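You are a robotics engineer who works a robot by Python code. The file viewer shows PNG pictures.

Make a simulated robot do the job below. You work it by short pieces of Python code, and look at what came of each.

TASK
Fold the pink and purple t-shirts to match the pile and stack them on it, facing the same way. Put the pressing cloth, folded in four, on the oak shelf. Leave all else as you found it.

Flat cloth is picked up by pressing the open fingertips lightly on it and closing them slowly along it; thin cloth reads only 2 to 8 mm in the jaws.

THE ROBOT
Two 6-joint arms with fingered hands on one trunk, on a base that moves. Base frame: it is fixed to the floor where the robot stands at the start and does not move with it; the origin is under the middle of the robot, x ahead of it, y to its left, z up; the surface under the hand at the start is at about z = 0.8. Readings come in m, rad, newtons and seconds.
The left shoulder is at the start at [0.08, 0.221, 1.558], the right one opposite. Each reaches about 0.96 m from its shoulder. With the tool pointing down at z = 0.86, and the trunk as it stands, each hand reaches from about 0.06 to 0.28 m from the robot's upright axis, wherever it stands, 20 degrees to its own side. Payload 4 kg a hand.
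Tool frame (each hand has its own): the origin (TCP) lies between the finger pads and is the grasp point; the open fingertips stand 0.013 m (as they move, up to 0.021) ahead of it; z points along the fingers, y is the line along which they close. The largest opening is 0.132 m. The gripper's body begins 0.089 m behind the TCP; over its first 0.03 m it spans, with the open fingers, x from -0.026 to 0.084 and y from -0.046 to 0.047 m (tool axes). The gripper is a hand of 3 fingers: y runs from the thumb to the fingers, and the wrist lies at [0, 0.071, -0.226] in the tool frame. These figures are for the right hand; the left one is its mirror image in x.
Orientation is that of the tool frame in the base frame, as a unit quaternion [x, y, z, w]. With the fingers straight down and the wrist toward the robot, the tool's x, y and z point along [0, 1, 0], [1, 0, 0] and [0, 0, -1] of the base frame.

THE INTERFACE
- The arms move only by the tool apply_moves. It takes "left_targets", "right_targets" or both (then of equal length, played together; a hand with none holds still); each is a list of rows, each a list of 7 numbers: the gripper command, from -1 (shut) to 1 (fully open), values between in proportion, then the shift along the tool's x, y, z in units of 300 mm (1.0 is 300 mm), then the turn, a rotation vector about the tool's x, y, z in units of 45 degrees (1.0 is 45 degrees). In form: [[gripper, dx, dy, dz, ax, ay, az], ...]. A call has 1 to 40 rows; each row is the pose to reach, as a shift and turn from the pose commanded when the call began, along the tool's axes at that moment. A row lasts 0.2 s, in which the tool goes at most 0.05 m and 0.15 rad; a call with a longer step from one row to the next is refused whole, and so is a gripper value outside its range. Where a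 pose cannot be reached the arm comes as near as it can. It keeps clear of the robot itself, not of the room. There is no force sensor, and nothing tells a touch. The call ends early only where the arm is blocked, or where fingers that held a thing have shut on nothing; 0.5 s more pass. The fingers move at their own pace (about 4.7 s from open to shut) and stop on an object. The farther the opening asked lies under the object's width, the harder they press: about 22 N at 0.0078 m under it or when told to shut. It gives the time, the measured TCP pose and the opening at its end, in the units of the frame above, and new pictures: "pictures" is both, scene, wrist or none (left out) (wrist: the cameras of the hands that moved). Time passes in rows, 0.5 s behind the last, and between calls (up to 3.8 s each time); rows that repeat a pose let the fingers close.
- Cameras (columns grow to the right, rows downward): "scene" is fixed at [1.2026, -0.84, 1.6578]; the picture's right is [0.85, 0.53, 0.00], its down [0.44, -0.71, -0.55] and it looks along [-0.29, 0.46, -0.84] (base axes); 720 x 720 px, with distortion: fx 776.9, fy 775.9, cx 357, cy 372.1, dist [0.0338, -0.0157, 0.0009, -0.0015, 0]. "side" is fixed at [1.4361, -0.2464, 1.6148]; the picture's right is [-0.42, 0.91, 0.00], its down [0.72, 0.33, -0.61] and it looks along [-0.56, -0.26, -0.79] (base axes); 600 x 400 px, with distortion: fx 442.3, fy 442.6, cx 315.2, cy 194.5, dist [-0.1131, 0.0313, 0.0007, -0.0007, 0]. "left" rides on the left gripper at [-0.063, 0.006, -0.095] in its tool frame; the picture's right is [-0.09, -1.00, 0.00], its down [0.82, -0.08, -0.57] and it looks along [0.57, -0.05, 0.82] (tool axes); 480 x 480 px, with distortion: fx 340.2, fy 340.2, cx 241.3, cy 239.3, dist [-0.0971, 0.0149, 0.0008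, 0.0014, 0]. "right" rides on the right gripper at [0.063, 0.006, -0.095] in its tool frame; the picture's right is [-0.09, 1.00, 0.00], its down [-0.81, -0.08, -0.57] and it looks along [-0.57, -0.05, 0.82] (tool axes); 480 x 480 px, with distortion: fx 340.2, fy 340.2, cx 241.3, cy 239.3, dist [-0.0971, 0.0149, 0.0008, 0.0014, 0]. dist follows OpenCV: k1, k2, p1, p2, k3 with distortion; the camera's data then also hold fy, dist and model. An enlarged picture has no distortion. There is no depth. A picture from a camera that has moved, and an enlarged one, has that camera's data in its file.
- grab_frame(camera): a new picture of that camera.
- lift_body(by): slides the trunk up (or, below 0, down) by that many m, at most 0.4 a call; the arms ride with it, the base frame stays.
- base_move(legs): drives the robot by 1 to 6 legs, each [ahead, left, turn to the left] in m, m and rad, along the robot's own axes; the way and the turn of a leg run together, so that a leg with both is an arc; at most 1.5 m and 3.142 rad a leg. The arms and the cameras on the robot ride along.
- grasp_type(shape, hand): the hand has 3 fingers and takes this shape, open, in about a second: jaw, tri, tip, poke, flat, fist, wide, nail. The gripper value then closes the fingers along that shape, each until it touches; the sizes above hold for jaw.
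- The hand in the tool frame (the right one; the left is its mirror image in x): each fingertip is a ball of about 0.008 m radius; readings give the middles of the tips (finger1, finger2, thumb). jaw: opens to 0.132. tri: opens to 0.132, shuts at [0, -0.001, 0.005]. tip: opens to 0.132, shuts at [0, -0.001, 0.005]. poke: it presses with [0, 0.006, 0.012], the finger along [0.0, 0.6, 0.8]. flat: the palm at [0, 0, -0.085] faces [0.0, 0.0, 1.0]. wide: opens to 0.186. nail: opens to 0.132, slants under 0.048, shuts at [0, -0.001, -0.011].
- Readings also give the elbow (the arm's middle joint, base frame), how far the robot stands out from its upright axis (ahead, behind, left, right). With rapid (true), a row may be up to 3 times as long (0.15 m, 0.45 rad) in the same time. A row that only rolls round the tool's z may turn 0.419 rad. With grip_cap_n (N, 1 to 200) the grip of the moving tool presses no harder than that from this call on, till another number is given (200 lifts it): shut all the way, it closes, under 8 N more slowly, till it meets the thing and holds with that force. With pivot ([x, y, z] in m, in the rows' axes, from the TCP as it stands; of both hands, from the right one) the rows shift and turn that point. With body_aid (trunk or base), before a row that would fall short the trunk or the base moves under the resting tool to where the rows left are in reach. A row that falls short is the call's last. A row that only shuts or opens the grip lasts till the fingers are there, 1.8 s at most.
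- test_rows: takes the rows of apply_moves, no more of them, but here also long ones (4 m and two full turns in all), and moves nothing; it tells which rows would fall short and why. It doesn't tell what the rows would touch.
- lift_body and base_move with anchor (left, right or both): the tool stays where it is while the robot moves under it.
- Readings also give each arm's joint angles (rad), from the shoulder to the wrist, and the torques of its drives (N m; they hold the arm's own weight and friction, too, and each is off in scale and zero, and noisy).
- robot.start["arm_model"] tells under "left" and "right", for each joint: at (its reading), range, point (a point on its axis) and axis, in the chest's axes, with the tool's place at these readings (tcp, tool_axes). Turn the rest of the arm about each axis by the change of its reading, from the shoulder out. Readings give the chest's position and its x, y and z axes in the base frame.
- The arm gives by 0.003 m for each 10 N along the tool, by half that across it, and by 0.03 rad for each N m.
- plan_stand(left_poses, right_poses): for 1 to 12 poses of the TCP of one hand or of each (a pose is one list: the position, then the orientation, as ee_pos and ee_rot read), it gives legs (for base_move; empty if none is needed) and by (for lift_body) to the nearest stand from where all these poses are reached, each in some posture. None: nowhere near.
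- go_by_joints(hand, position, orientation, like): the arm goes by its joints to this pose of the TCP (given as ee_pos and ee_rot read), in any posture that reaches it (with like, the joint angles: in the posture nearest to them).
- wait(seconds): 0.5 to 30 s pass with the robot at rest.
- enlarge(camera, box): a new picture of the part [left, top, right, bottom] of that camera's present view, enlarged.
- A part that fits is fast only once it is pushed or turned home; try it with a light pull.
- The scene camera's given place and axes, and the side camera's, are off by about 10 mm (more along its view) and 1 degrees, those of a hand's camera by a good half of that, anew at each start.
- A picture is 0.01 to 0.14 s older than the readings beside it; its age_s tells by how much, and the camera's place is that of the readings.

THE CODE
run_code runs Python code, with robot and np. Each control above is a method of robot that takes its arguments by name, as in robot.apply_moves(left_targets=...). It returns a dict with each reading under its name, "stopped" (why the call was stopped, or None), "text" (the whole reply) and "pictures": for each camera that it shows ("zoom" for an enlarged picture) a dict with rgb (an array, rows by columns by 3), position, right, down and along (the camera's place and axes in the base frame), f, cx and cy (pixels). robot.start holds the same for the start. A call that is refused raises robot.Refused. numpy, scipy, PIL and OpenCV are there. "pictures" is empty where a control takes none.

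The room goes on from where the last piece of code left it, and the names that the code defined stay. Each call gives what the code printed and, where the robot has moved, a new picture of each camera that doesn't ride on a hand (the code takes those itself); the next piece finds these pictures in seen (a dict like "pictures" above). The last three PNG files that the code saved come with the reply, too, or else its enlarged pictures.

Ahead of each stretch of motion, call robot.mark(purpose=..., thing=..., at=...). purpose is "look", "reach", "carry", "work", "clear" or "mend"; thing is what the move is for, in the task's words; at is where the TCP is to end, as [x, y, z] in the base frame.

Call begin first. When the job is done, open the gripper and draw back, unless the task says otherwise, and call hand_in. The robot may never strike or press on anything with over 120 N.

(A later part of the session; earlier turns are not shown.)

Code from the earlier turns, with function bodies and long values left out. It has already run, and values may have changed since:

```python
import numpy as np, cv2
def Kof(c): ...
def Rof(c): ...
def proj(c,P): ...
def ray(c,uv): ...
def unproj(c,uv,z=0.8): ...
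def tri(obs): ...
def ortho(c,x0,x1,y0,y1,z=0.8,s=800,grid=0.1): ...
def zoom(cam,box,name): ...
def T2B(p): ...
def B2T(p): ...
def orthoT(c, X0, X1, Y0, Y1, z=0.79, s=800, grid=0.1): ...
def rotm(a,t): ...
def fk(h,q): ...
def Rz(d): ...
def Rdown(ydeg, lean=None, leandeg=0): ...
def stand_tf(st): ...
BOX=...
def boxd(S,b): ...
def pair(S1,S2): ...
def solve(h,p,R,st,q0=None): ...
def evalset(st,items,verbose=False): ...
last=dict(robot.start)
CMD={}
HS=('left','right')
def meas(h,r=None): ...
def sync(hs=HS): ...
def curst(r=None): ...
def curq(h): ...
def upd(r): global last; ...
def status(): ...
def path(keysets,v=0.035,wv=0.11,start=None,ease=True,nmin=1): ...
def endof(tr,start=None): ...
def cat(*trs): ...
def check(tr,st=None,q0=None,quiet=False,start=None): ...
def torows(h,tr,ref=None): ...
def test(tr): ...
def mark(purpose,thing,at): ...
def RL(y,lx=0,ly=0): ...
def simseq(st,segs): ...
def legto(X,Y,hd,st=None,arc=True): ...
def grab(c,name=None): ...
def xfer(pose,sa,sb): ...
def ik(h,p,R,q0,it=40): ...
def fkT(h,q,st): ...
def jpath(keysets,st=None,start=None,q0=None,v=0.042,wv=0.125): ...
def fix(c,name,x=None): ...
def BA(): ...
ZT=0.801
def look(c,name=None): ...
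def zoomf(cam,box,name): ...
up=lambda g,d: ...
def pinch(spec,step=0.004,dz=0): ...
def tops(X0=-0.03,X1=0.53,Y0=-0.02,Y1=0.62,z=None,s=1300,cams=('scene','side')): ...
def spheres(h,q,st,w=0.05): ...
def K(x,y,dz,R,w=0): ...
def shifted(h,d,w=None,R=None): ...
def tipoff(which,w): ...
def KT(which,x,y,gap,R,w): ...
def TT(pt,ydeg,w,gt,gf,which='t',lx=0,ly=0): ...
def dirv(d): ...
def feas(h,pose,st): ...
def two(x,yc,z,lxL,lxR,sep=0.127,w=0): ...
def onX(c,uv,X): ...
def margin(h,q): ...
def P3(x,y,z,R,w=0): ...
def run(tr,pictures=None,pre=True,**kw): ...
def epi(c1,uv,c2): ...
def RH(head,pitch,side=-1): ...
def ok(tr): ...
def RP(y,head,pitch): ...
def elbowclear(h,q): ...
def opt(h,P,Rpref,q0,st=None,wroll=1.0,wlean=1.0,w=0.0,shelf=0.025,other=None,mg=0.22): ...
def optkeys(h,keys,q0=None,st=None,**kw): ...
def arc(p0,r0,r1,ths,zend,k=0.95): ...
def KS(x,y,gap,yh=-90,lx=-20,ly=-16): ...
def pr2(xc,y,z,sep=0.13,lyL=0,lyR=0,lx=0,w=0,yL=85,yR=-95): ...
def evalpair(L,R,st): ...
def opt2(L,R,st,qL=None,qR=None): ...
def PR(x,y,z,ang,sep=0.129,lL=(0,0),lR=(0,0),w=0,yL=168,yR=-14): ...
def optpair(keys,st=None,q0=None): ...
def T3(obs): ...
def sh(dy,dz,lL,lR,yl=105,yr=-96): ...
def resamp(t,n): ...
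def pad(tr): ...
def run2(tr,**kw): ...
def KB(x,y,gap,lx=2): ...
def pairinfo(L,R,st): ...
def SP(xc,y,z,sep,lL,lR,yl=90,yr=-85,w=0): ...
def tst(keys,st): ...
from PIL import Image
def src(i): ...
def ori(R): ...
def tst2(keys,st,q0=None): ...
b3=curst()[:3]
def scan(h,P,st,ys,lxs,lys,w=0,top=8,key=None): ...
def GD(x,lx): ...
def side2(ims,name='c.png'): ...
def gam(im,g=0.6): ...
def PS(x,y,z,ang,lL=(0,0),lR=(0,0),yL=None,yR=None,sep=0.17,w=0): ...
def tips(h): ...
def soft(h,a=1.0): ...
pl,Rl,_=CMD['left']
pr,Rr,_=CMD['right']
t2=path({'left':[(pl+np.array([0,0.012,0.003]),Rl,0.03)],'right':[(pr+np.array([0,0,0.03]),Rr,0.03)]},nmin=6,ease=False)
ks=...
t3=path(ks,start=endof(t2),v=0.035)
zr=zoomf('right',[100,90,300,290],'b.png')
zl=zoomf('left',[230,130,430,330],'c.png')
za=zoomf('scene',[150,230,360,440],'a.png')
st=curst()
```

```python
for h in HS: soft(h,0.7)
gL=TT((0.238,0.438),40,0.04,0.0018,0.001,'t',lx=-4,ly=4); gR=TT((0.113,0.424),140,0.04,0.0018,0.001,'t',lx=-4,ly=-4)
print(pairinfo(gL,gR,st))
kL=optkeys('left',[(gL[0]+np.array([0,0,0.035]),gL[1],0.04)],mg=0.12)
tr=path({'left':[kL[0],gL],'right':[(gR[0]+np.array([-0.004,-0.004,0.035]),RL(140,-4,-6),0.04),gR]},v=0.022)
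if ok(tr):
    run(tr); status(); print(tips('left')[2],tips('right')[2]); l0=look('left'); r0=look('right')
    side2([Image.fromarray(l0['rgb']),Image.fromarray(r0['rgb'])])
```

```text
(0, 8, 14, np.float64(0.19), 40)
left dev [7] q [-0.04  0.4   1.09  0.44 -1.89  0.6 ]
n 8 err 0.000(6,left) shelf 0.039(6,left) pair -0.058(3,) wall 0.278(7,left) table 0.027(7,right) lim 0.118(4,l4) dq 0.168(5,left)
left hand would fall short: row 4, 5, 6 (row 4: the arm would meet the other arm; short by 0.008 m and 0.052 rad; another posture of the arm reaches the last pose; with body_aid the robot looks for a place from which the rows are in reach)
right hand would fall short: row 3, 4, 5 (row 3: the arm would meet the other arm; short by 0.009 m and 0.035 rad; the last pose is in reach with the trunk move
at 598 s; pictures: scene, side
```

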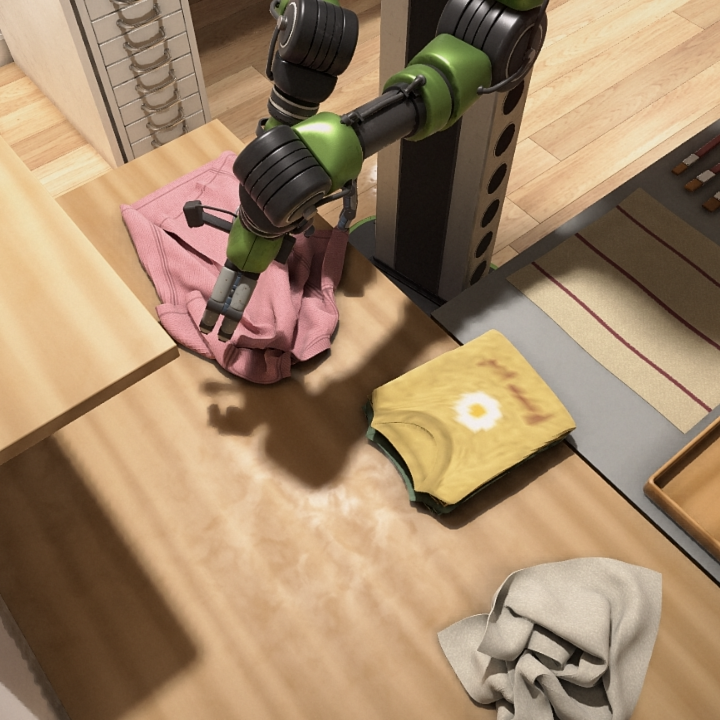

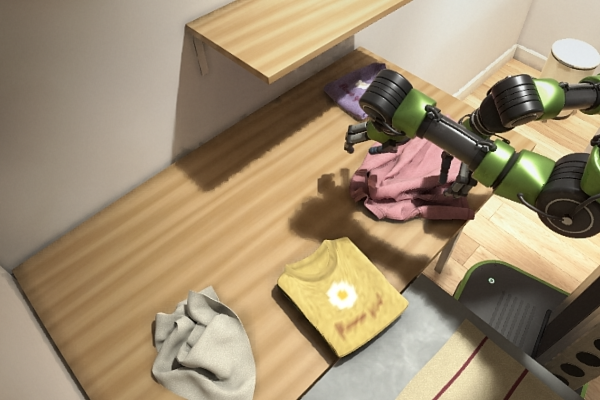

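```python
res=[]
for yl in (35,50):
  for a in (4,10,16):
    for yr in (140,155,170):
      for b in (4,10,16):
        gL=TT((0.238,0.438),yl,0.04,0.0018,0.001,'t',lx=-a*0.7,ly=a*0.7); gR=TT((0.113,0.424),yr,0.04,0.0018,0.001,'t',lx=-b*0.5,ly=-b*0.87)
        p=pairinfo(gL,gR,st)
        if p and p[0]>15 and p[3]>0.12: res.append((a+b,yl,a,yr,b,p))
res.sort()
for x in res[:8]: print(x)
```

```text
(8, 35, 4, 155, 4, (20, 8, 14, np.float64(0.19), 32))
(8, 35, 4, 170, 4, (28, 8, 14, np.float64(0.19), 32))
(14, 35, 4, 140, 10, (21, 8, 14, np.float64(0.19), 32))
(14, 35, 4, 155, 10, (29, 8, 14, np.float64(0.19), 32))
(14, 35, 4, 170, 10, (37, 8, 14, np.float64(0.19), 32))
(14, 50, 4, 170, 10, (20, 8, 14, np.float64(0.22), 46))
(20, 35, 4, 140, 16, (34, 8, 14, np.float64(0.19), 32))
(20, 35, 4, 155, 16, (44, 8, 14, np.float64(0.19), 32))
at 598 s; pictures: none, as the robot has not moved
```

```python
gL=TT((0.238,0.438),36,0.04,0.0018,0.001,'t',lx=-3,ly=3); gR=TT((0.114,0.426),150,0.04,0.0018,0.001,'t',lx=-5,ly=-9)
hl=(gL[0]+np.array([0.002,0.002,0.03]),RL(36,-12,2),0.04)
tr=path({'left':[P3(0.262,0.452,0.88,RL(37,-24,2),0.038),hl,gL],'right':[P3(0.066,0.405,0.86,RL(145,-4,-22),0.038),(gR[0]+np.array([-0.004,-0.004,0.024]),RL(150,-6,-17),0.04),gR]},v=0.02)
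if ok(tr):
    run(tr); status(); print(tips('left')[2],tips('right')[2]); l0=look('left'); r0=look('right')
    side2([Image.fromarray(l0['rgb']),Image.fromarray(r0['rgb'])])
```

```text
n 8 err 0.000(5,left) shelf 0.032(6,left) pair -0.015(4,) wall 0.269(7,left) table 0.026(7,right) lim 0.112(4,l4) dq 0.211(6,left)
right hand would fall short: row 5, 6 (row 5: the arm would meet the other arm; short by 0.004 m and 0.017 rad; the last pose is in reach with the trunk moved by 0.05 m; with body_aid the robot looks for a place from which the rows are in reach)
left fingertips at the last pose, as now bent (base frame): [[0.783, -0.481, 0.811], [0.806, -0.475, 0.809], [0.78, -0.427, 0.811]]
right fingertips at th
at 598 s; pictures: scene, side
```

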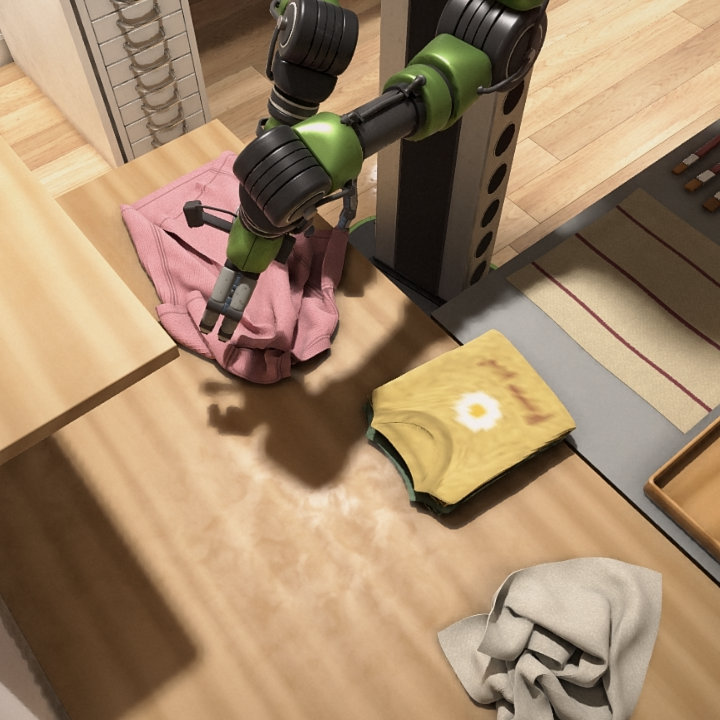

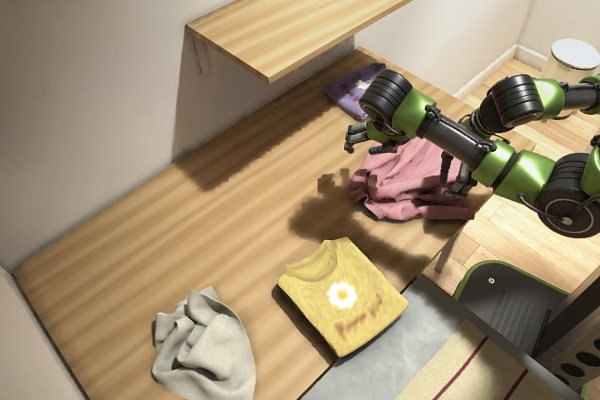

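```python
ks=optpair([(P3(0.262,0.452,0.88,RL(37,-24,2),0.038),P3(0.066,0.40,0.87,RL(147,-4,-26),0.038)),(hl,P3(0.078,0.42,0.852,RL(150,-6,-26),0.04))])
tr=path({'left':ks['left']+[gL,gL],'right':ks['right']+[(gR[0]+np.array([-0.004,-0.004,0.02]),RL(150,-6,-18),0.04),gR]},v=0.02)
if ok(tr):
    run(tr); status(); print(tips('left')[2],tips('right')[2]); l0=look('left'); r0=look('right')
    side2([Image.fromarray(l0['rgb']),Image.fromarray(r0['rgb'])])
```

```text
dev ['4/1', '9/3'] [-0.05  0.29  1.23  0.38 -1.79  0.5 ] [-0.96 -0.01  1.55 -0.63 -1.21 -1.16]
n 10 err 0.000(7,left) shelf 0.033(7,left) pair 0.012(5,) wall 0.269(7,left) table 0.026(9,right) lim 0.183(6,l4) dq 0.217(6,left)
left pos [0.2615 0.4546 0.8176] err [ 1.1 -0.1  2.3] rot err 0.5 w 0.038 q [-0.05  0.6   0.65  0.37 -1.83  0.44]
right pos [0.089  0.4396 0.8173] err [-0.5  0.3  1.4] rot err 0.2 w 0.0384 q [-1.    0.28  1.16 -0.69 -1.42 -1.24]
stand [-0.275  0.193 11.623  1.478] t 600.9
[0.2396 0.4381 0.8131] [0.114  0.4251 0.8126]
at 601 s; pictures: scene, side, c.png
```

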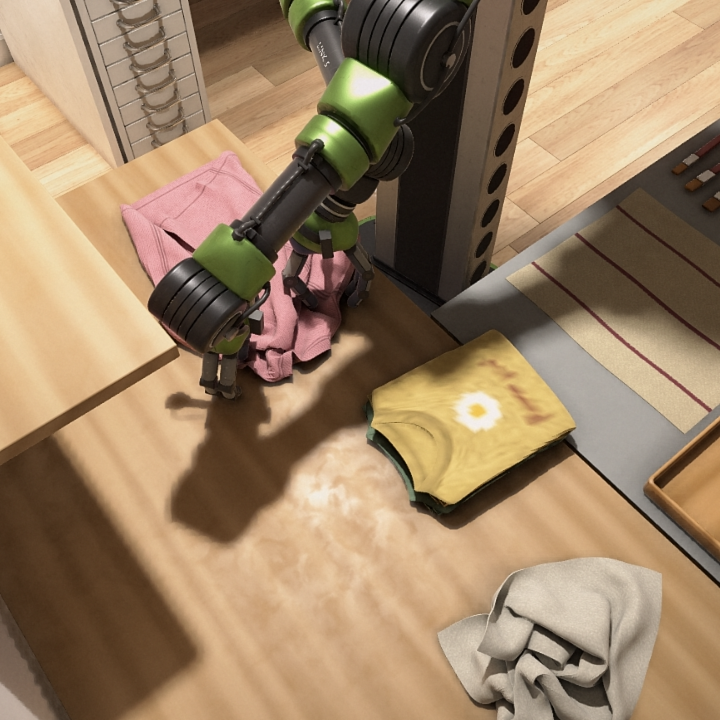

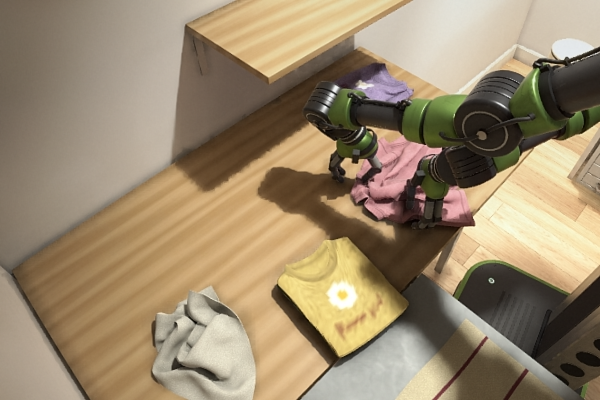

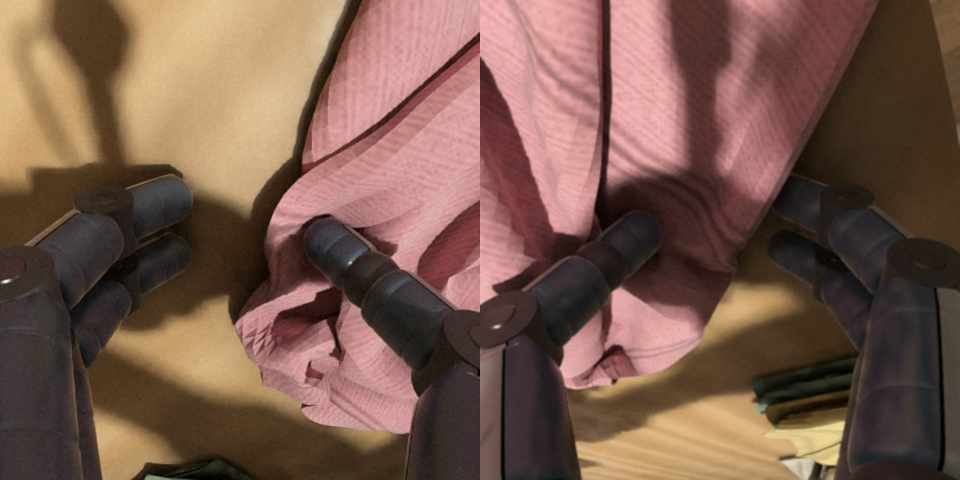

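```python
run(pinch({'left':-0.9,'right':-0.7}),grip_cap_n=18); print(last['left_grip_width'],last['right_grip_width'])
l0=look('left'); r0=look('right'); side2([Image.fromarray(l0['rgb']),Image.fromarray(r0['rgb'])])
print(CMD['left'][0],CMD['right'][0])
```

```text
0.0 0.0061
[0.2473 0.4451 0.8153] [0.1005 0.433  0.8159]
at 604 s; pictures: scene, side, c.png
```

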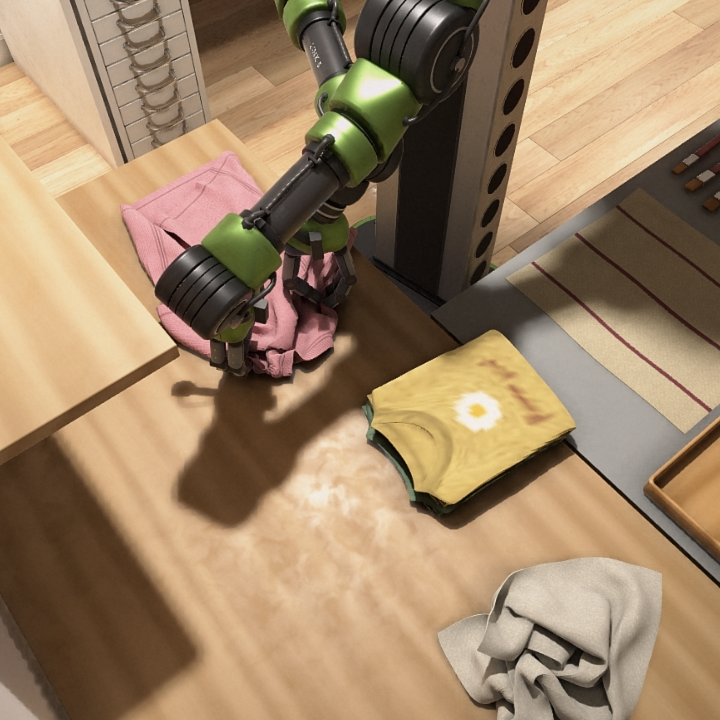

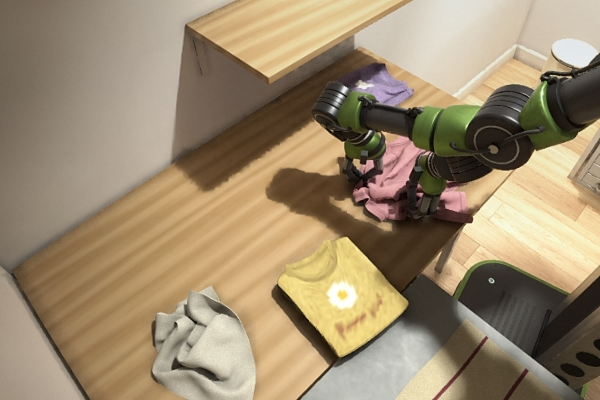

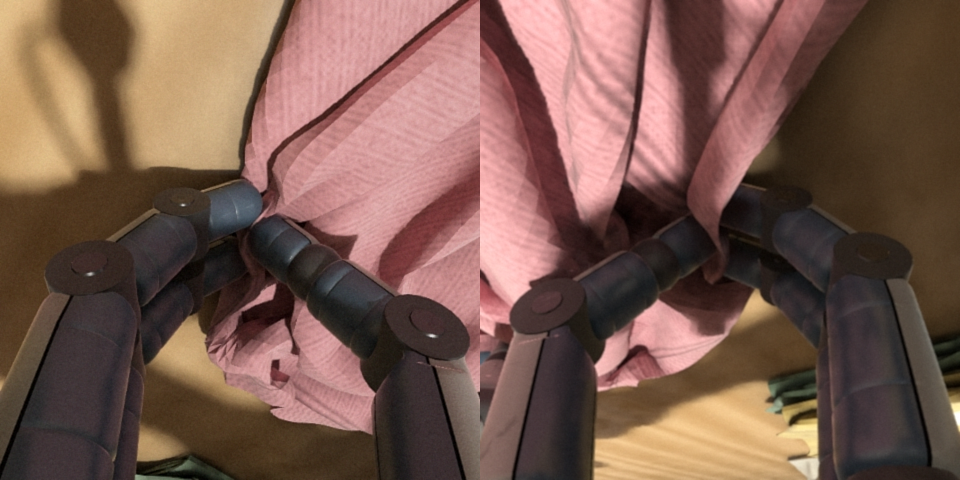

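```python
ks=optpair([(P3(0.258,0.45,0.845,RL(42,-12,4)),P3(0.088,0.432,0.845,RL(145,-6,-16))),(P3(0.28,0.455,0.885,RL(55,-18,6)),P3(0.06,0.435,0.885,RL(135,-4,-22)))])
tr=path(ks,v=0.02)
if ok(tr):
    mark('work','pink t-shirt, hang it straight by the shoulders',(0.05,0.2,1.25)); run(tr); status()
    l0=look('left'); r0=look('right'); side2([Image.fromarray(l0['rgb']),Image.fromarray(r0['rgb'])]); zoomf('scene',[130,180,400,450],'a.png')
```

```text
dev ['7/15', '3/13'] [ 0.01  0.3   1.29  0.63 -1.79  0.73] [-0.96  0.01  1.65 -0.45 -1.37 -1.06]
n 8 err 0.000(0,left) shelf 0.045(0,left) pair -0.006(1,) wall 0.287(0,left) table 0.027(0,right) lim 0.144(0,l4) dq 0.134(2,left)
left hand would fall short: row 2 (row 2: the arm would meet the other arm; short by 0.004 m and 0.052 rad; the last pose is in reach with the trunk moved by -0.05 m; with body_aid the robot looks for a place from which the rows are in reach)
left fingertips at the last pose, as now bent (base frame): [[0.774, -0.483, 0.884], [0.793, -0.471, 0.876], [0.777, -0.467, 0.88]]
right fingertips at the l
at 604 s; pictures: scene, side
```

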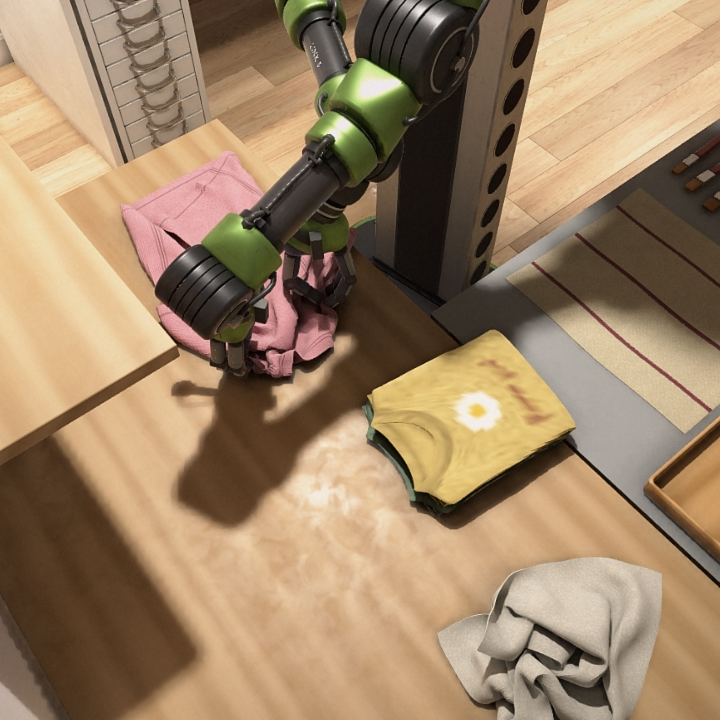

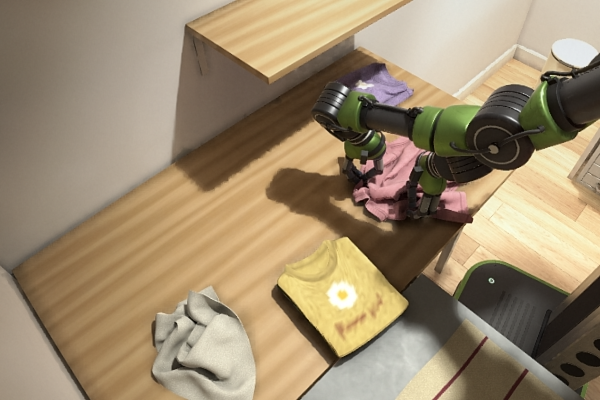

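```python
ks=optpair([(P3(0.256,0.458,0.83,RL(38,-8,5)),P3(0.088,0.418,0.83,RL(148,-6,-20))),(P3(0.28,0.47,0.885,RL(55,-18,8)),P3(0.06,0.42,0.885,RL(138,-4,-28)))])
tr=path(ks,v=0.02)
if ok(tr):
    mark('work','pink t-shirt, hang it straight by the shoulders',(0.05,0.2,1.25)); run(tr); status()
    l0=look('left'); r0=look('right'); side2([Image.fromarray(l0['rgb']),Image.fromarray(r0['rgb'])]); zoomf('scene',[130,180,400,450],'a.png')
```

```text
dev ['9/5', '5/1'] [ 0.06  0.3   1.28  0.65 -1.79  0.69] [-0.98  0.02  1.66 -0.52 -1.47 -1.08]
n 8 err 0.000(0,left) shelf 0.045(0,left) pair -0.000(0,) wall 0.287(0,left) table 0.026(0,right) lim 0.148(0,l4) dq 0.133(2,left)
at 604 s; pictures: scene, side
```

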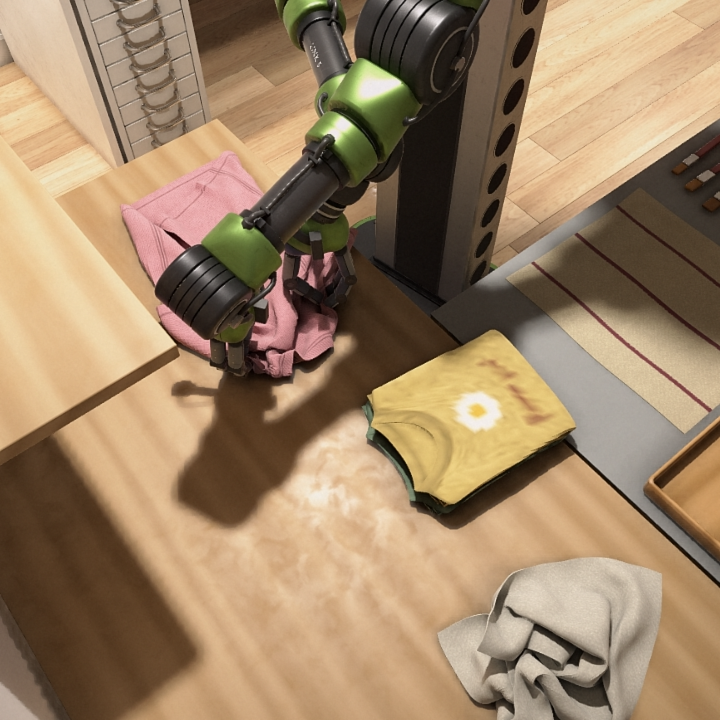

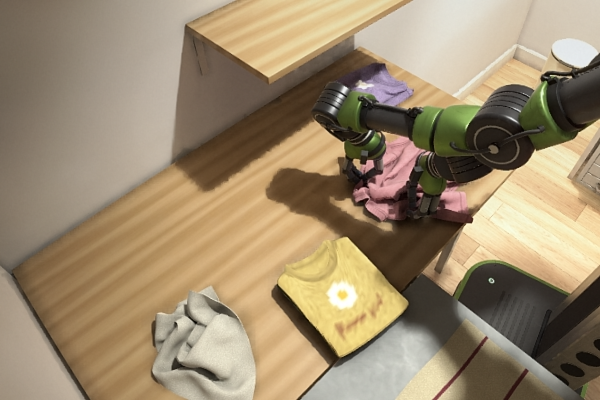

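```python
mark('work','pink t-shirt, hang it straight by the shoulders',(0.05,0.2,1.25)); run(tr); status()
l0=look('left'); r0=look('right'); side2([Image.fromarray(l0['rgb']),Image.fromarray(r0['rgb'])]); zoomf('scene',[130,180,400,450],'a.png')
```

```text
left pos [0.2793 0.4697 0.8845] err [-0.7 -0.3 -0.5] rot err 0.3 w 0.0 q [ 0.06  0.3   1.29  0.65 -1.79  0.7 ]
right pos [0.0589 0.4202 0.8854] err [-1.1  0.2  0.4] rot err 0.2 w 0.0053 q [-0.98  0.01  1.67 -0.52 -1.47 -1.09]
stand [-0.275  0.193 11.623  1.478] t 606.2
at 607 s; pictures: scene, side, c.png, a.png
```

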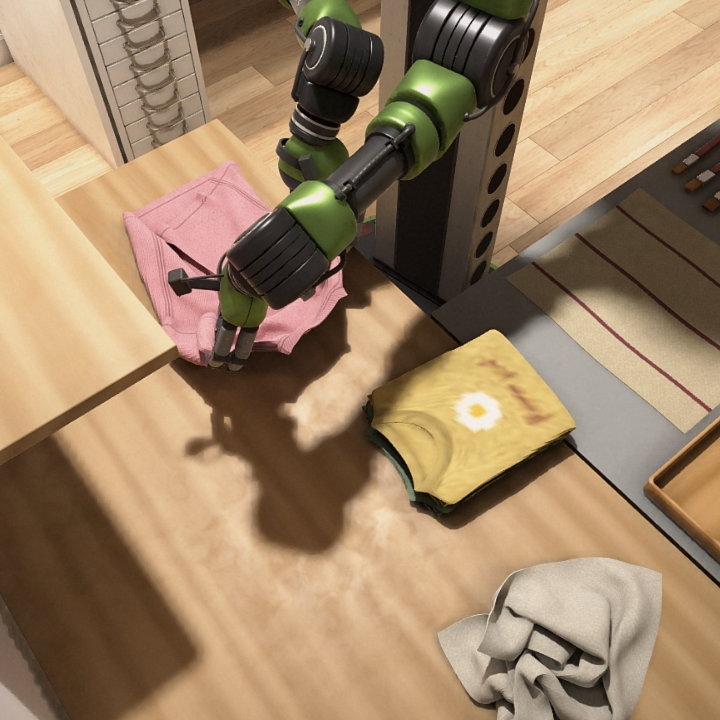

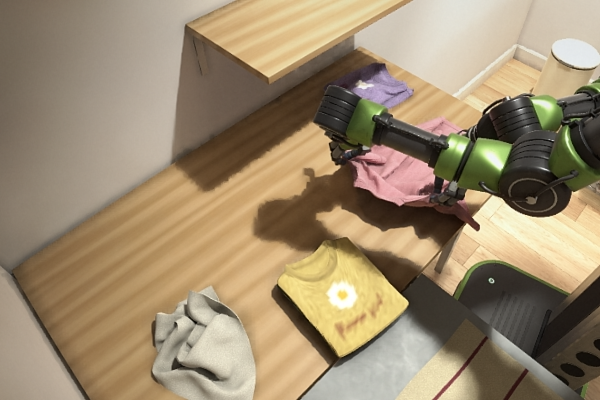

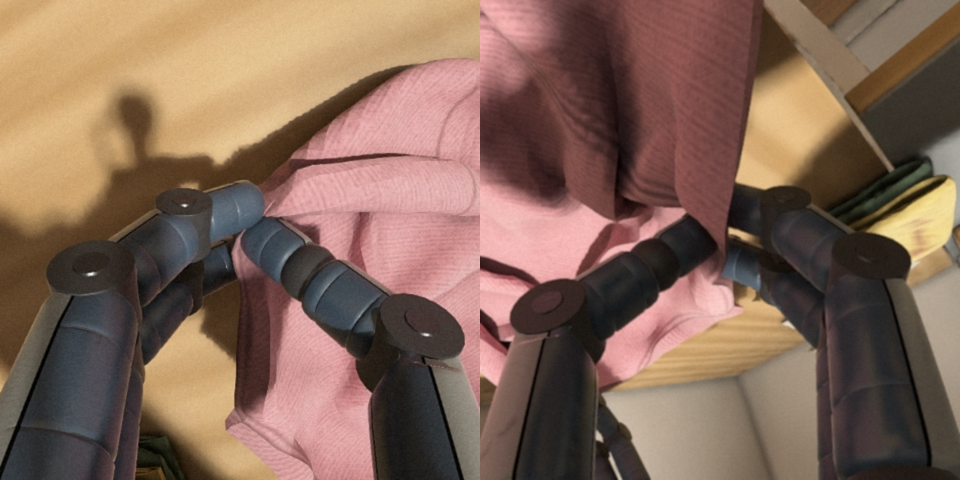

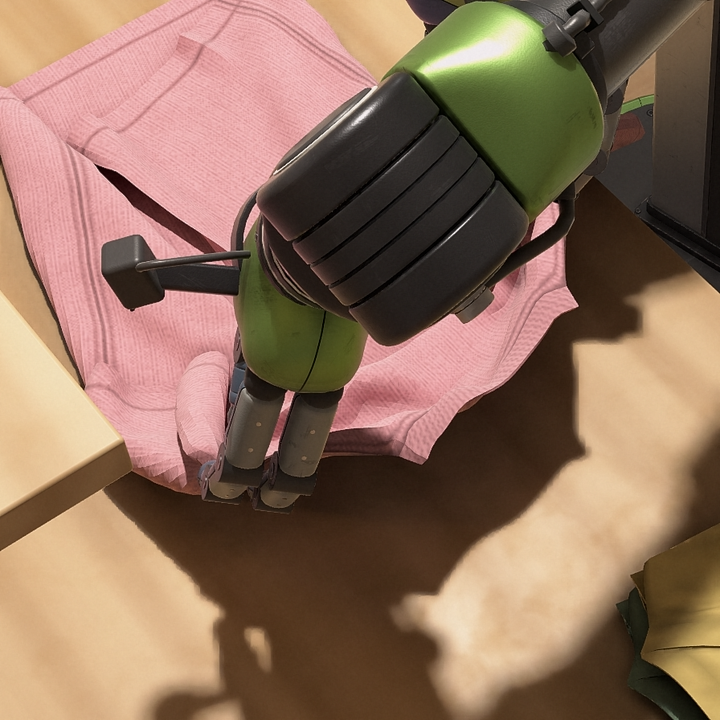

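```python
def SH(y,z,lL,lR,yl,yr,xl=0.295,xr=0.03,dy=0): return (P3(xl,y+dy,z,RL(yl,*lL)),P3(xr,y,z,RL(yr,*lR)))
hang=[SH(0.40,1.08,(-28,10),(0,-35),65,130,dy=0.02),SH(0.28,1.22,(-40,15),(5,-50),70,125),SH(0.07,1.235,(-35,25),(5,-55),75,120),SH(0.17,1.10,(-22,15),(3,-35),75,120),SH(0.31,0.96,(-12,10),(0,-20),75,120),SH(0.43,0.89,(-10,10),(0,-15),75,120)]
for s in [(*b3,1.583),(-0.36,0.185,8,1.583)]: q=tst2(hang,s,(curq('left'),curq('right')))
```

```text
[-0.275, 0.193, 11.623, 1.583]
    ((66, -29, 11), (136, 0, -35), '')
    ((70, -41, 18), (126, -70, -67), '')
    ((70, -37, 28), (154, -138, -141), '')
    ((73, -23, 16), (134, -41, -56), '')
    ((74, -17, 11), (122, 0, -20), '')
    ((74, -10, 10), (121, 0, -15), '')
    [ 0.01  0.64  0.4   0.82 -1.4   0.72] [-1.04  0.26  1.1  -0.42 -1.6  -0.77]
[-0.36, 0.185, 8.0, 1.583]
    ((66, -28, 11), (136, 0, -35), '')
    ((70, -41, 18), (143, 6, -55), '')
    ((70, -37, 28), (161, -6, -75), '')
    ((73, -23, 16), (125, 4, -35), '')
    ((74, -17, 11), (122, 0, -20), '')
    ((81, -23, 0), (121, 0, -15), '')
    [ 0.02  0.72  0.25  0.86 -1.03  0.62] [-0.93  0.46  0.8  -0.46 -1.43 -0.87]
at 607 s; pictures: none, as the robot has not moved
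```

```python
hang=[SH(0.42,0.99,(-25,8),(-4,-28),55,138,0.28,0.06,0.05),SH(0.30,1.2,(-42,12),(-5,-40),70,140),SH(0.07,1.235,(-42,25),(-10,-50),75,150),SH(0.17,1.10,(-30,18),(-5,-30),75,135),SH(0.31,0.96,(-25,10),(-3,-18),75,125),SH(0.42,0.90,(-25,10),(-3,-15),75,122)]
for s in [(-0.41,0.165,11.6,1.583),(-0.45,0.157,11.6,1.583),(-0.42,0.19,0,1.583)]: q=tst2(hang,s,(curq('left'),curq('right')))
```

```text
[-0.41, 0.165, 11.6, 1.583]
    ((58, -28, 7), (141, -4, -28), '')
    ((62, -3, 21), (147, -6, -40), '')
    ((70, -45, 30), (126, -81, -77), '')
    ((72, -31, 20), (139, -6, -30), '')
    ((77, -29, 7), (127, -3, -18), '')
    ((97, -47, -26), (127, -22, -21), '')
    [-0.17  0.66  0.24  1.11 -0.45  0.31] [-0.95  0.35  0.9  -0.81 -1.31 -0.61]
[-0.45, 0.157, 11.6, 1.583]
    ((65, -37, -2), (141, -4, -28), '')
    ((71, -43, 15), (147, -6, -40), '')
    ((70, -45, 30), (141, -15, 8), '')
    ((72, -31, 20), (139, -6, -30), '')
    ((88, -43, -6), (131, -8, -27), '')
    ((106, -45, -26), (126, -25, -21), '!')
    [-0.16  0.7   0.22  1.32 -0.41  0.29] [-0.9   0.46  0.71 -0.88 -1.23 -0.56]
[-0.42, 0.19, 0.0, 1.583]
    ((57, -25, 9), (141, -4, -28), '')
    ((71, -43, 15), (147, -6, -40), '')
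    ((70, -45, 30), (146, -11, 4), '')
    ((72, -31, 20), (139, -5, -30), '')
    ((74, -25, 11), (127, -3, -18), '')
    ((81, -33, 0), (124, -6, -17), '')
    [ 0.15  0.7   0.25  0.97 -0.94  0.44] [-0.96  0.58  0.61 -0.58 -1.25 -0.89]
at 607 s; pictures: none, as the robot has not moved
```

```python
for s in [(*b3,1.583),(-0.37,0.19,0,1.583),(-0.42,0.19,0,1.583)]:
    print(np.round(s,2))
    for r_ in scan('right',(0.04,0.08,1.22),s,(120,150,180,210),(-45,-30,-15,0,15),(-45,-30,-15,0,15,30),top=5): print('  ',r_)
```

```text
[-0.28  0.19 11.62  1.58]
   (180, -45, 30, np.float64(0.16), 320, 256, [-1.42, -0.55, 2.41, -1.63, -1.84, -2.33])
[-0.37  0.19  0.    1.58]
   (150, -15, 15, np.float64(0.2), 309, 103, [-0.74, -0.07, 2.36, -1.04, -1.75, -2.42])
   (120, -30, 15, np.float64(0.13), 322, 109, [-0.85, -0.12, 2.31, -1.35, -1.88, -1.81])
   (150, -30, 15, np.float64(0.18), 320, 130, [-0.86, -0.22, 2.39, -1.21, -1.56, -2.16])
   (150, -15, 30, np.float64(0.24), 310, 97, [-0.85, -0.02, 2.21, -1.28, -1.77, -2.49])
   (180, 15, -30, np.float64(0.17), 279, 134, [0.02, 0.03, 2.32, 0.46, -1.84, -2.73])
[-0.42  0.19  0.    1.58]
   (150, -15, 0, np.float64(0.2), 306, 107, [-0.5, -0.02, 2.37, -0.69, -1.64, -2.38])
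   (150, 0, -15, np.float64(0.15), 292, 135, [-0.26, 0.11, 2.31, -0.26, -1.86, -2.43])
   (150, 0, 15, np.float64(0.12), 297, 124, [-0.56, 0.18, 2.15, -0.87, -1.88, -2.61])
   (180, -15, 0, np.float64(0.14), 302, 107, [-0.41, -0.08, 2.43, -0.33, -1.44, -2.85])
   (180, 0, -15, np.float64(0.16), 289, 129, [-0.16, 0.05, 2.35, 0.09, -1.67, -2.84])
at 607 s; pictures: none, as the robot has not moved
```

```python
sA=(*b3,1.583); sB=(-0.42,0.19,0,1.583); good=True
for dz in (0.03,0.06,0.105): print('shelf',boxd(spheres('left',curq('left'),(*b3,1.478+dz),0),BOX['shelf']).round(3))
for f in (0,0.5,1):
    s=tuple(np.array(sA)*(1-f)+np.array(sB)*f); p=pairinfo(up(CMD['left'],0.105),up(CMD['right'],0.105),s); print(f,p); good&=p is not None and p[0]>8 and p[3]>0.1
if good:
    r=upd(robot.lift_body(by=0.105)); r=upd(robot.base_move(legs=[legto(*sB[:3])],anchor='both')); print(r['text'][-300:] if r['stopped'] else ''); sync()
    for h in HS: CMD[h]=(*CMD[h][:2],0)
    status()
```

```text
shelf 0.068
shelf 0.051
shelf 0.043
0 (25, 7, 14, np.float64(0.22), 43)
0.5 (35, 8, 14, np.float64(0.29), 43)
1 (53, 8, 14, np.float64(0.42), 43)

left pos [0.2805 0.4663 0.9895] err [0. 0. 0.] rot err 0.0 w 0.0 q [ 0.24  0.66  0.71  0.64 -1.61  0.58]
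right pos [0.0598 0.4176 0.9897] err [0. 0. 0.] rot err 0.0 w 0.0053 q [-0.85  0.35  1.23 -0.44 -1.23 -1.34]
stand [-0.425  0.193 -0.466  1.582] t 614.8
at 615 s; pictures: scene, side
```

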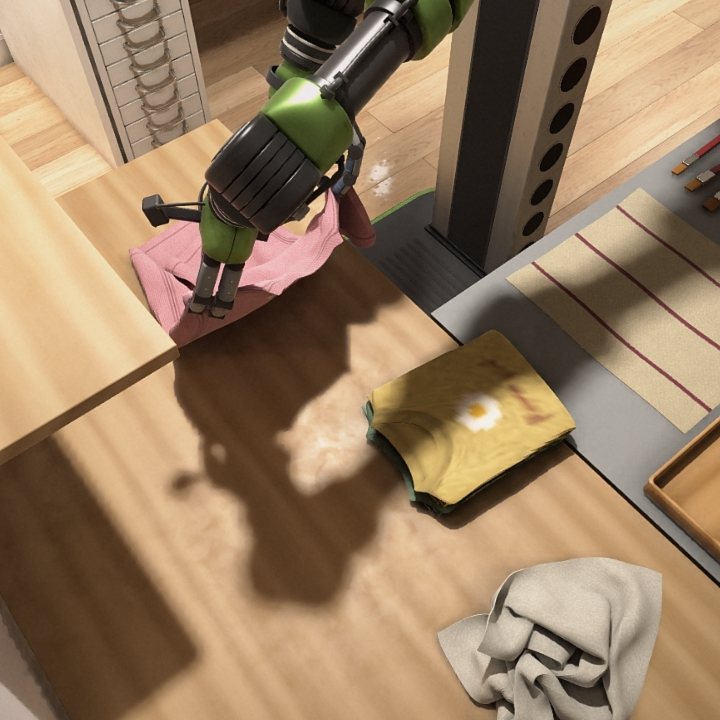

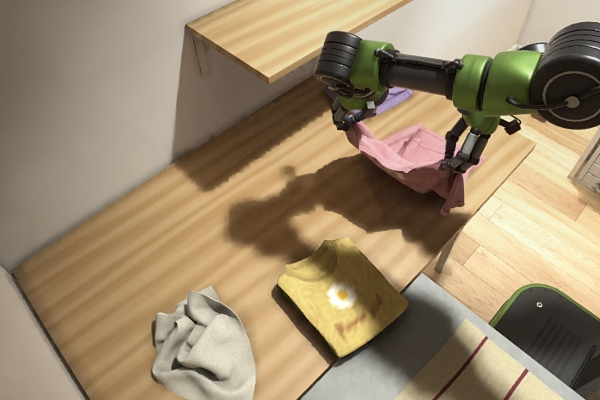

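```python
st=curst()
ks=optpair([SH(0.34,1.10,(-30,10),(-6,-22),64,140,0.288,0.045,0.02),SH(0.27,1.20,(-40,14),(-10,-12),70,145,0.293,0.037),SH(0.20,1.25,(-44,18),(-14,-4),72,148,0.296,0.034)])
tr=path(ks,v=0.03)
if ok(tr):
    run(tr); status()
    l0=look('left'); r0=look('right'); side2([Image.fromarray(l0['rgb']),Image.fromarray(r0['rgb'])]); zoomf('scene',[0,0,330,330],'a.png'); zoomf('side',[380,0,600,200],'b.png')
```

```text
dev ['0/0', '0/0', '0/2'] [-0.16  0.46  1.62  0.87 -1.42  1.28] [-0.76  0.17  2.24 -0.81 -1.79 -2.22]
n 15 err 0.000(0,left) shelf 0.043(0,left) pair 0.031(3,) wall 0.306(0,left) table 0.192(0,right) lim 0.209(12,r4) dq 0.133(2,left)
left pos [0.295  0.1995 1.2507] err [-1.  -0.5  0.7] rot err 0.2 w 0.0 q [-0.15  0.45  1.65  0.87 -1.44  1.29]
right pos [0.033  0.1987 1.2504] err [-1.  -1.3  0.4] rot err 0.3 w 0.005 q [-0.78  0.17  2.26 -0.82 -1.8  -2.22]
stand [-0.425  0.193 -0.466  1.582] t 619.4
at 621 s; pictures: scene, side, c.png, a.png, b.png
```

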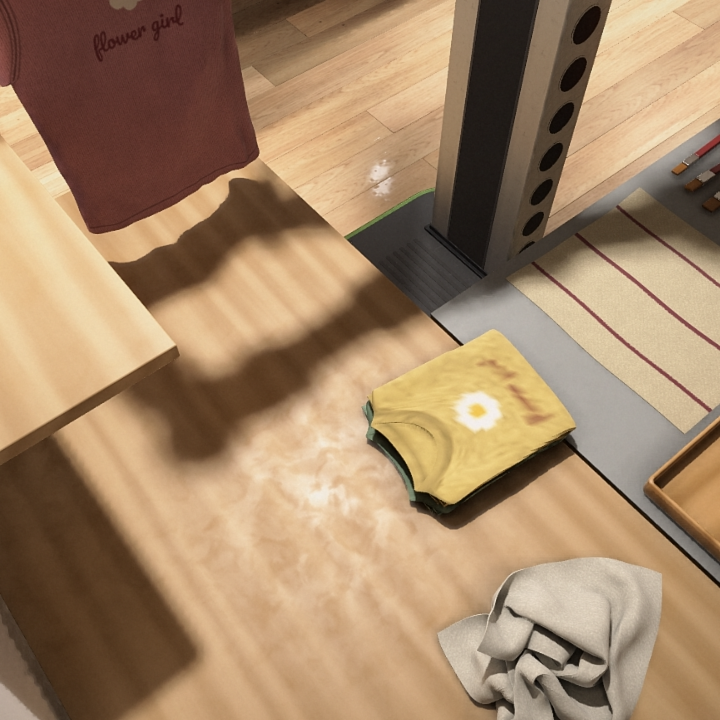

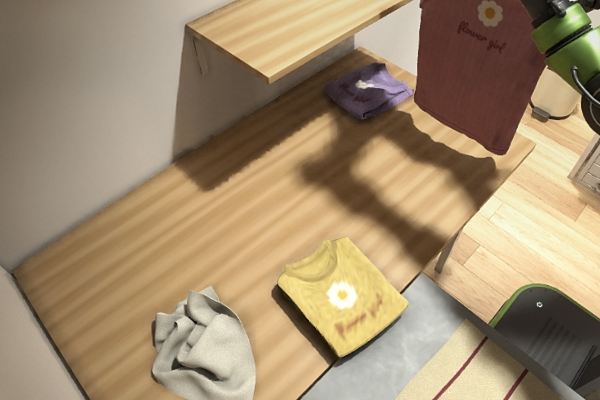

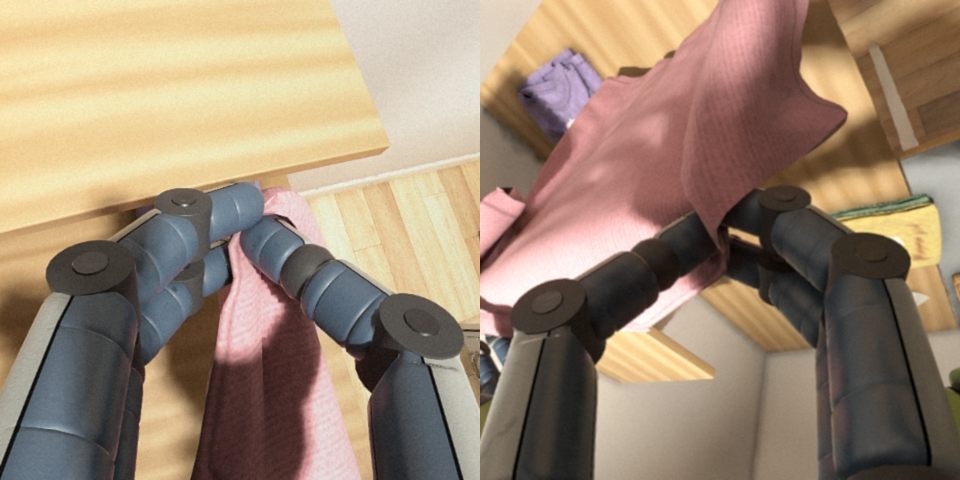

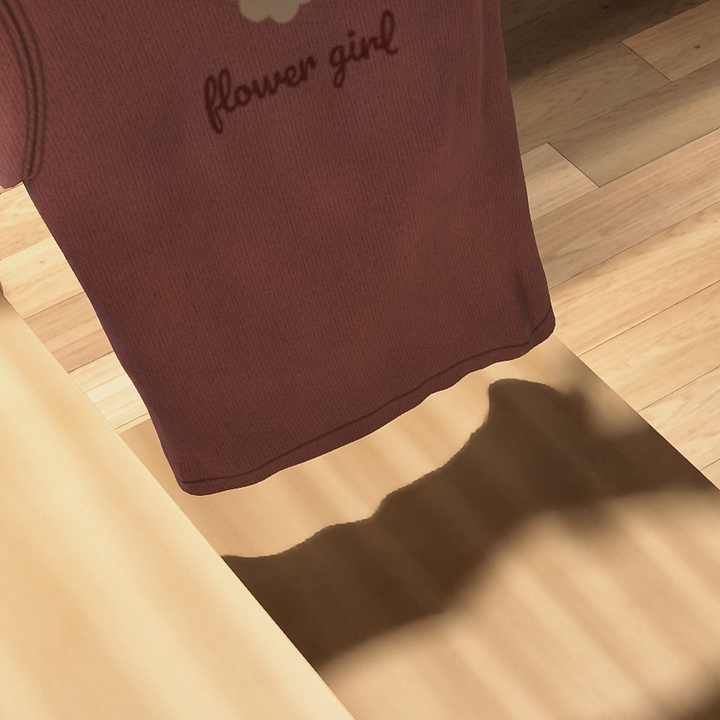

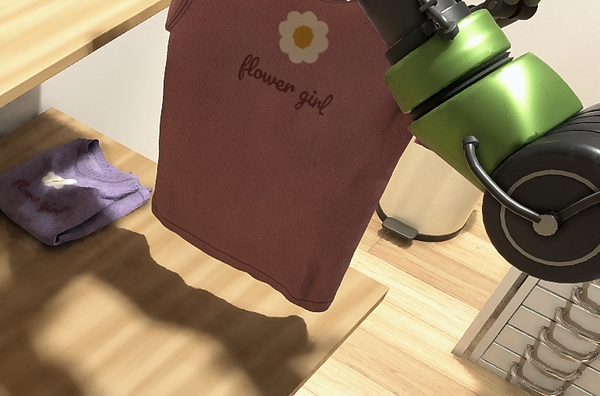

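```python
ks=optpair([SH(0.10,1.245,(-43,22),(-14,-2),74,150,0.298,0.036),SH(0.05,1.215,(-41,24),(-14,-2),75,150,0.30,0.038),SH(0.085,1.14,(-34,22),(-10,-8),75,145,0.303,0.041),
            SH(0.18,1.045,(-28,16),(-5,-14),75,135,0.307,0.045),SH(0.30,0.945,(-25,10),(-3,-14),75,127,0.31,0.048),SH(0.40,0.905,(-32,4),(-5,-16),80,124,0.311,0.049)])
tr=path(ks,v=0.028)
if ok(tr):
    mark('carry','pink t-shirt, lay it flat',(0.049,0.43,0.83)); run(tr); status(); tops(-0.08,0.44,0.0,0.58,ZT+0.008,1200)
```

```text
dev ['0/3', '0/5', '0/0', '0/0', '2/0', '7/5'] [ 0.09  0.7   0.25  1.05 -0.82  0.43] [-0.92  0.47  0.79 -0.63 -1.21 -0.95]
n 25 err 0.000(20,left) shelf 0.020(17,left) pair 0.024(24,) wall 0.282(19,left) table 0.108(24,left) lim 0.203(5,r2) dq 0.191(19,left)
left pos [0.3106 0.3993 0.9059] err [-0.4 -0.7  0.9] rot err 0.2 w 0.0 q [ 0.1   0.6   0.48  0.97 -0.88  0.56]
right pos [0.049  0.3989 0.9055] err [ 0.  -1.1  0.5] rot err 0.2 w 0.005 q [-0.92  0.46  0.83 -0.62 -1.23 -0.96]
stand [-0.425  0.193 -0.466  1.582] t 631.0
at 631 s; pictures: scene, side, a.png, b.png
```

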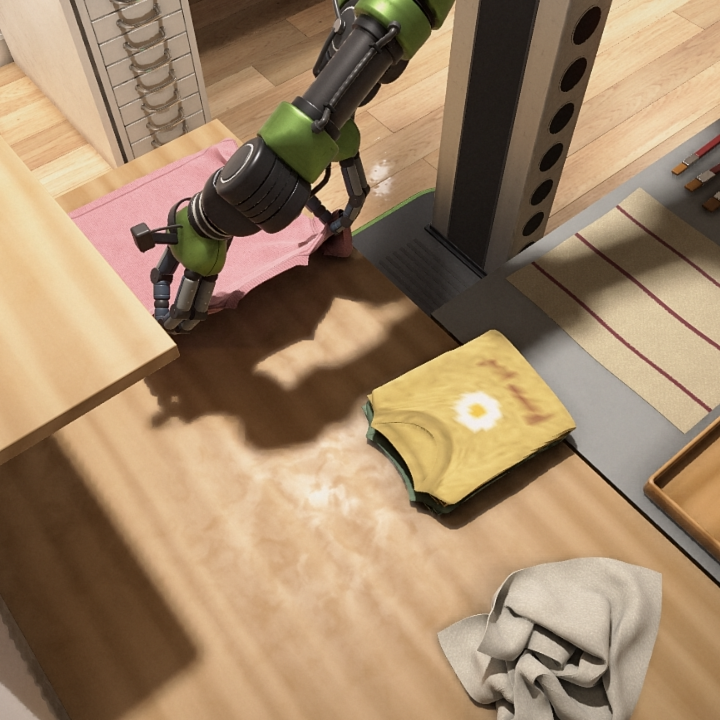

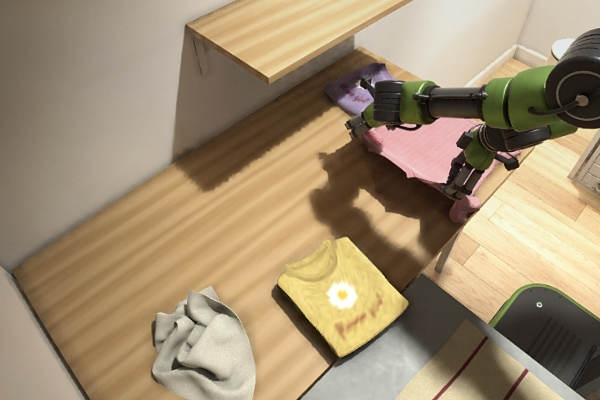

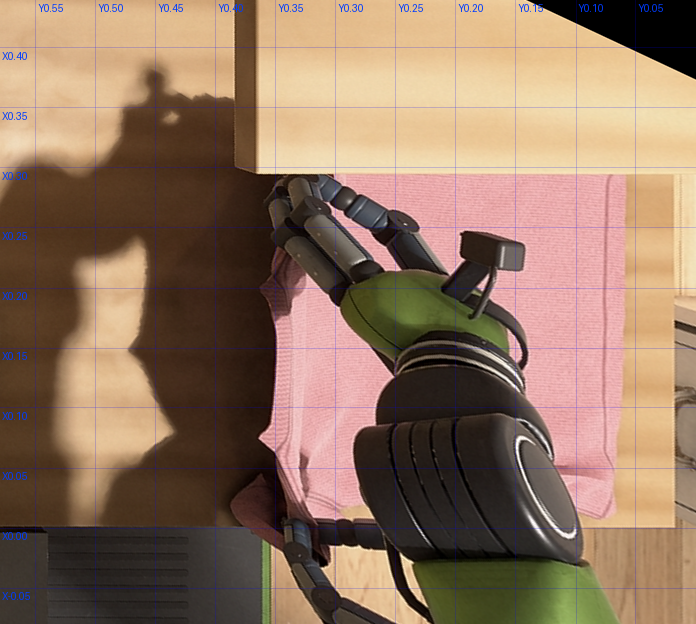

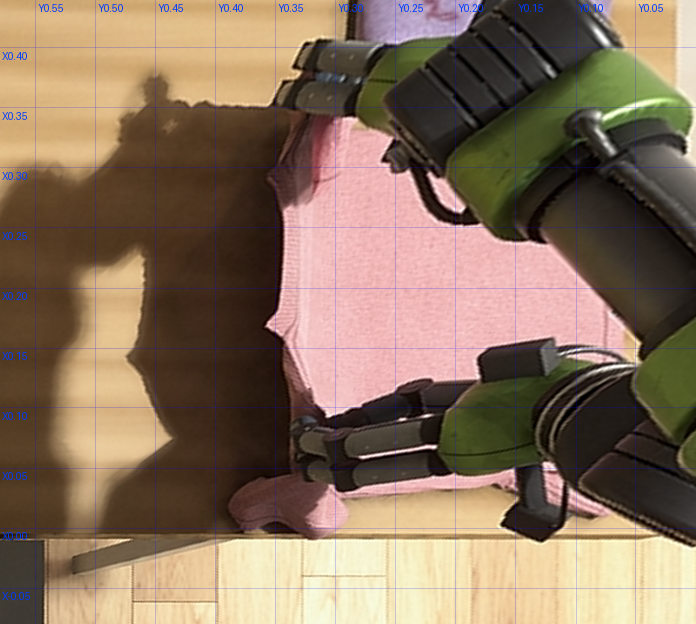

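```python
sA=curst(); sB=(-0.278,0.193,8,1.582); sC=(-0.278,0.193,8,1.48); good=True
for s in [tuple(np.array(sA)*0.5+np.array(sB)*0.5),sB,(*sB[:3],1.53),sC]:
    p=pairinfo(CMD['left'],CMD['right'],s); print(np.round(s,2),p)
sD=(*sA[:3],1.48)
for s in [sD,tuple(np.array(sD)*0.5+np.array(sC)*0.5)]:
    p=pairinfo(CMD['left'],CMD['right'],s); print(np.round(s,2),p)
zb=zoomf('side',[420,165,500,235],'b.png'); look('right','r.png'); look('left','l.png')
```

```text
[-0.35  0.19  3.77  1.58] (-22, 9, 14, np.float64(0.63), 73)
[-0.28  0.19  8.    1.58] (-34, 9, 14, np.float64(0.49), 73)
[-0.28  0.19  8.    1.53] (-49, 9, 14, np.float64(0.36), 73)
[-0.28  0.19  8.    1.48] (-45, 9, 14, np.float64(0.23), 73)
[-0.42  0.19 -0.47  1.48] (-49, 9, 14, np.float64(0.5), 73)
[-0.35  0.19  3.77  1.48] (-48, 9, 14, np.float64(0.36), 73)
at 631 s; pictures: b.png, r.png, l.png
```

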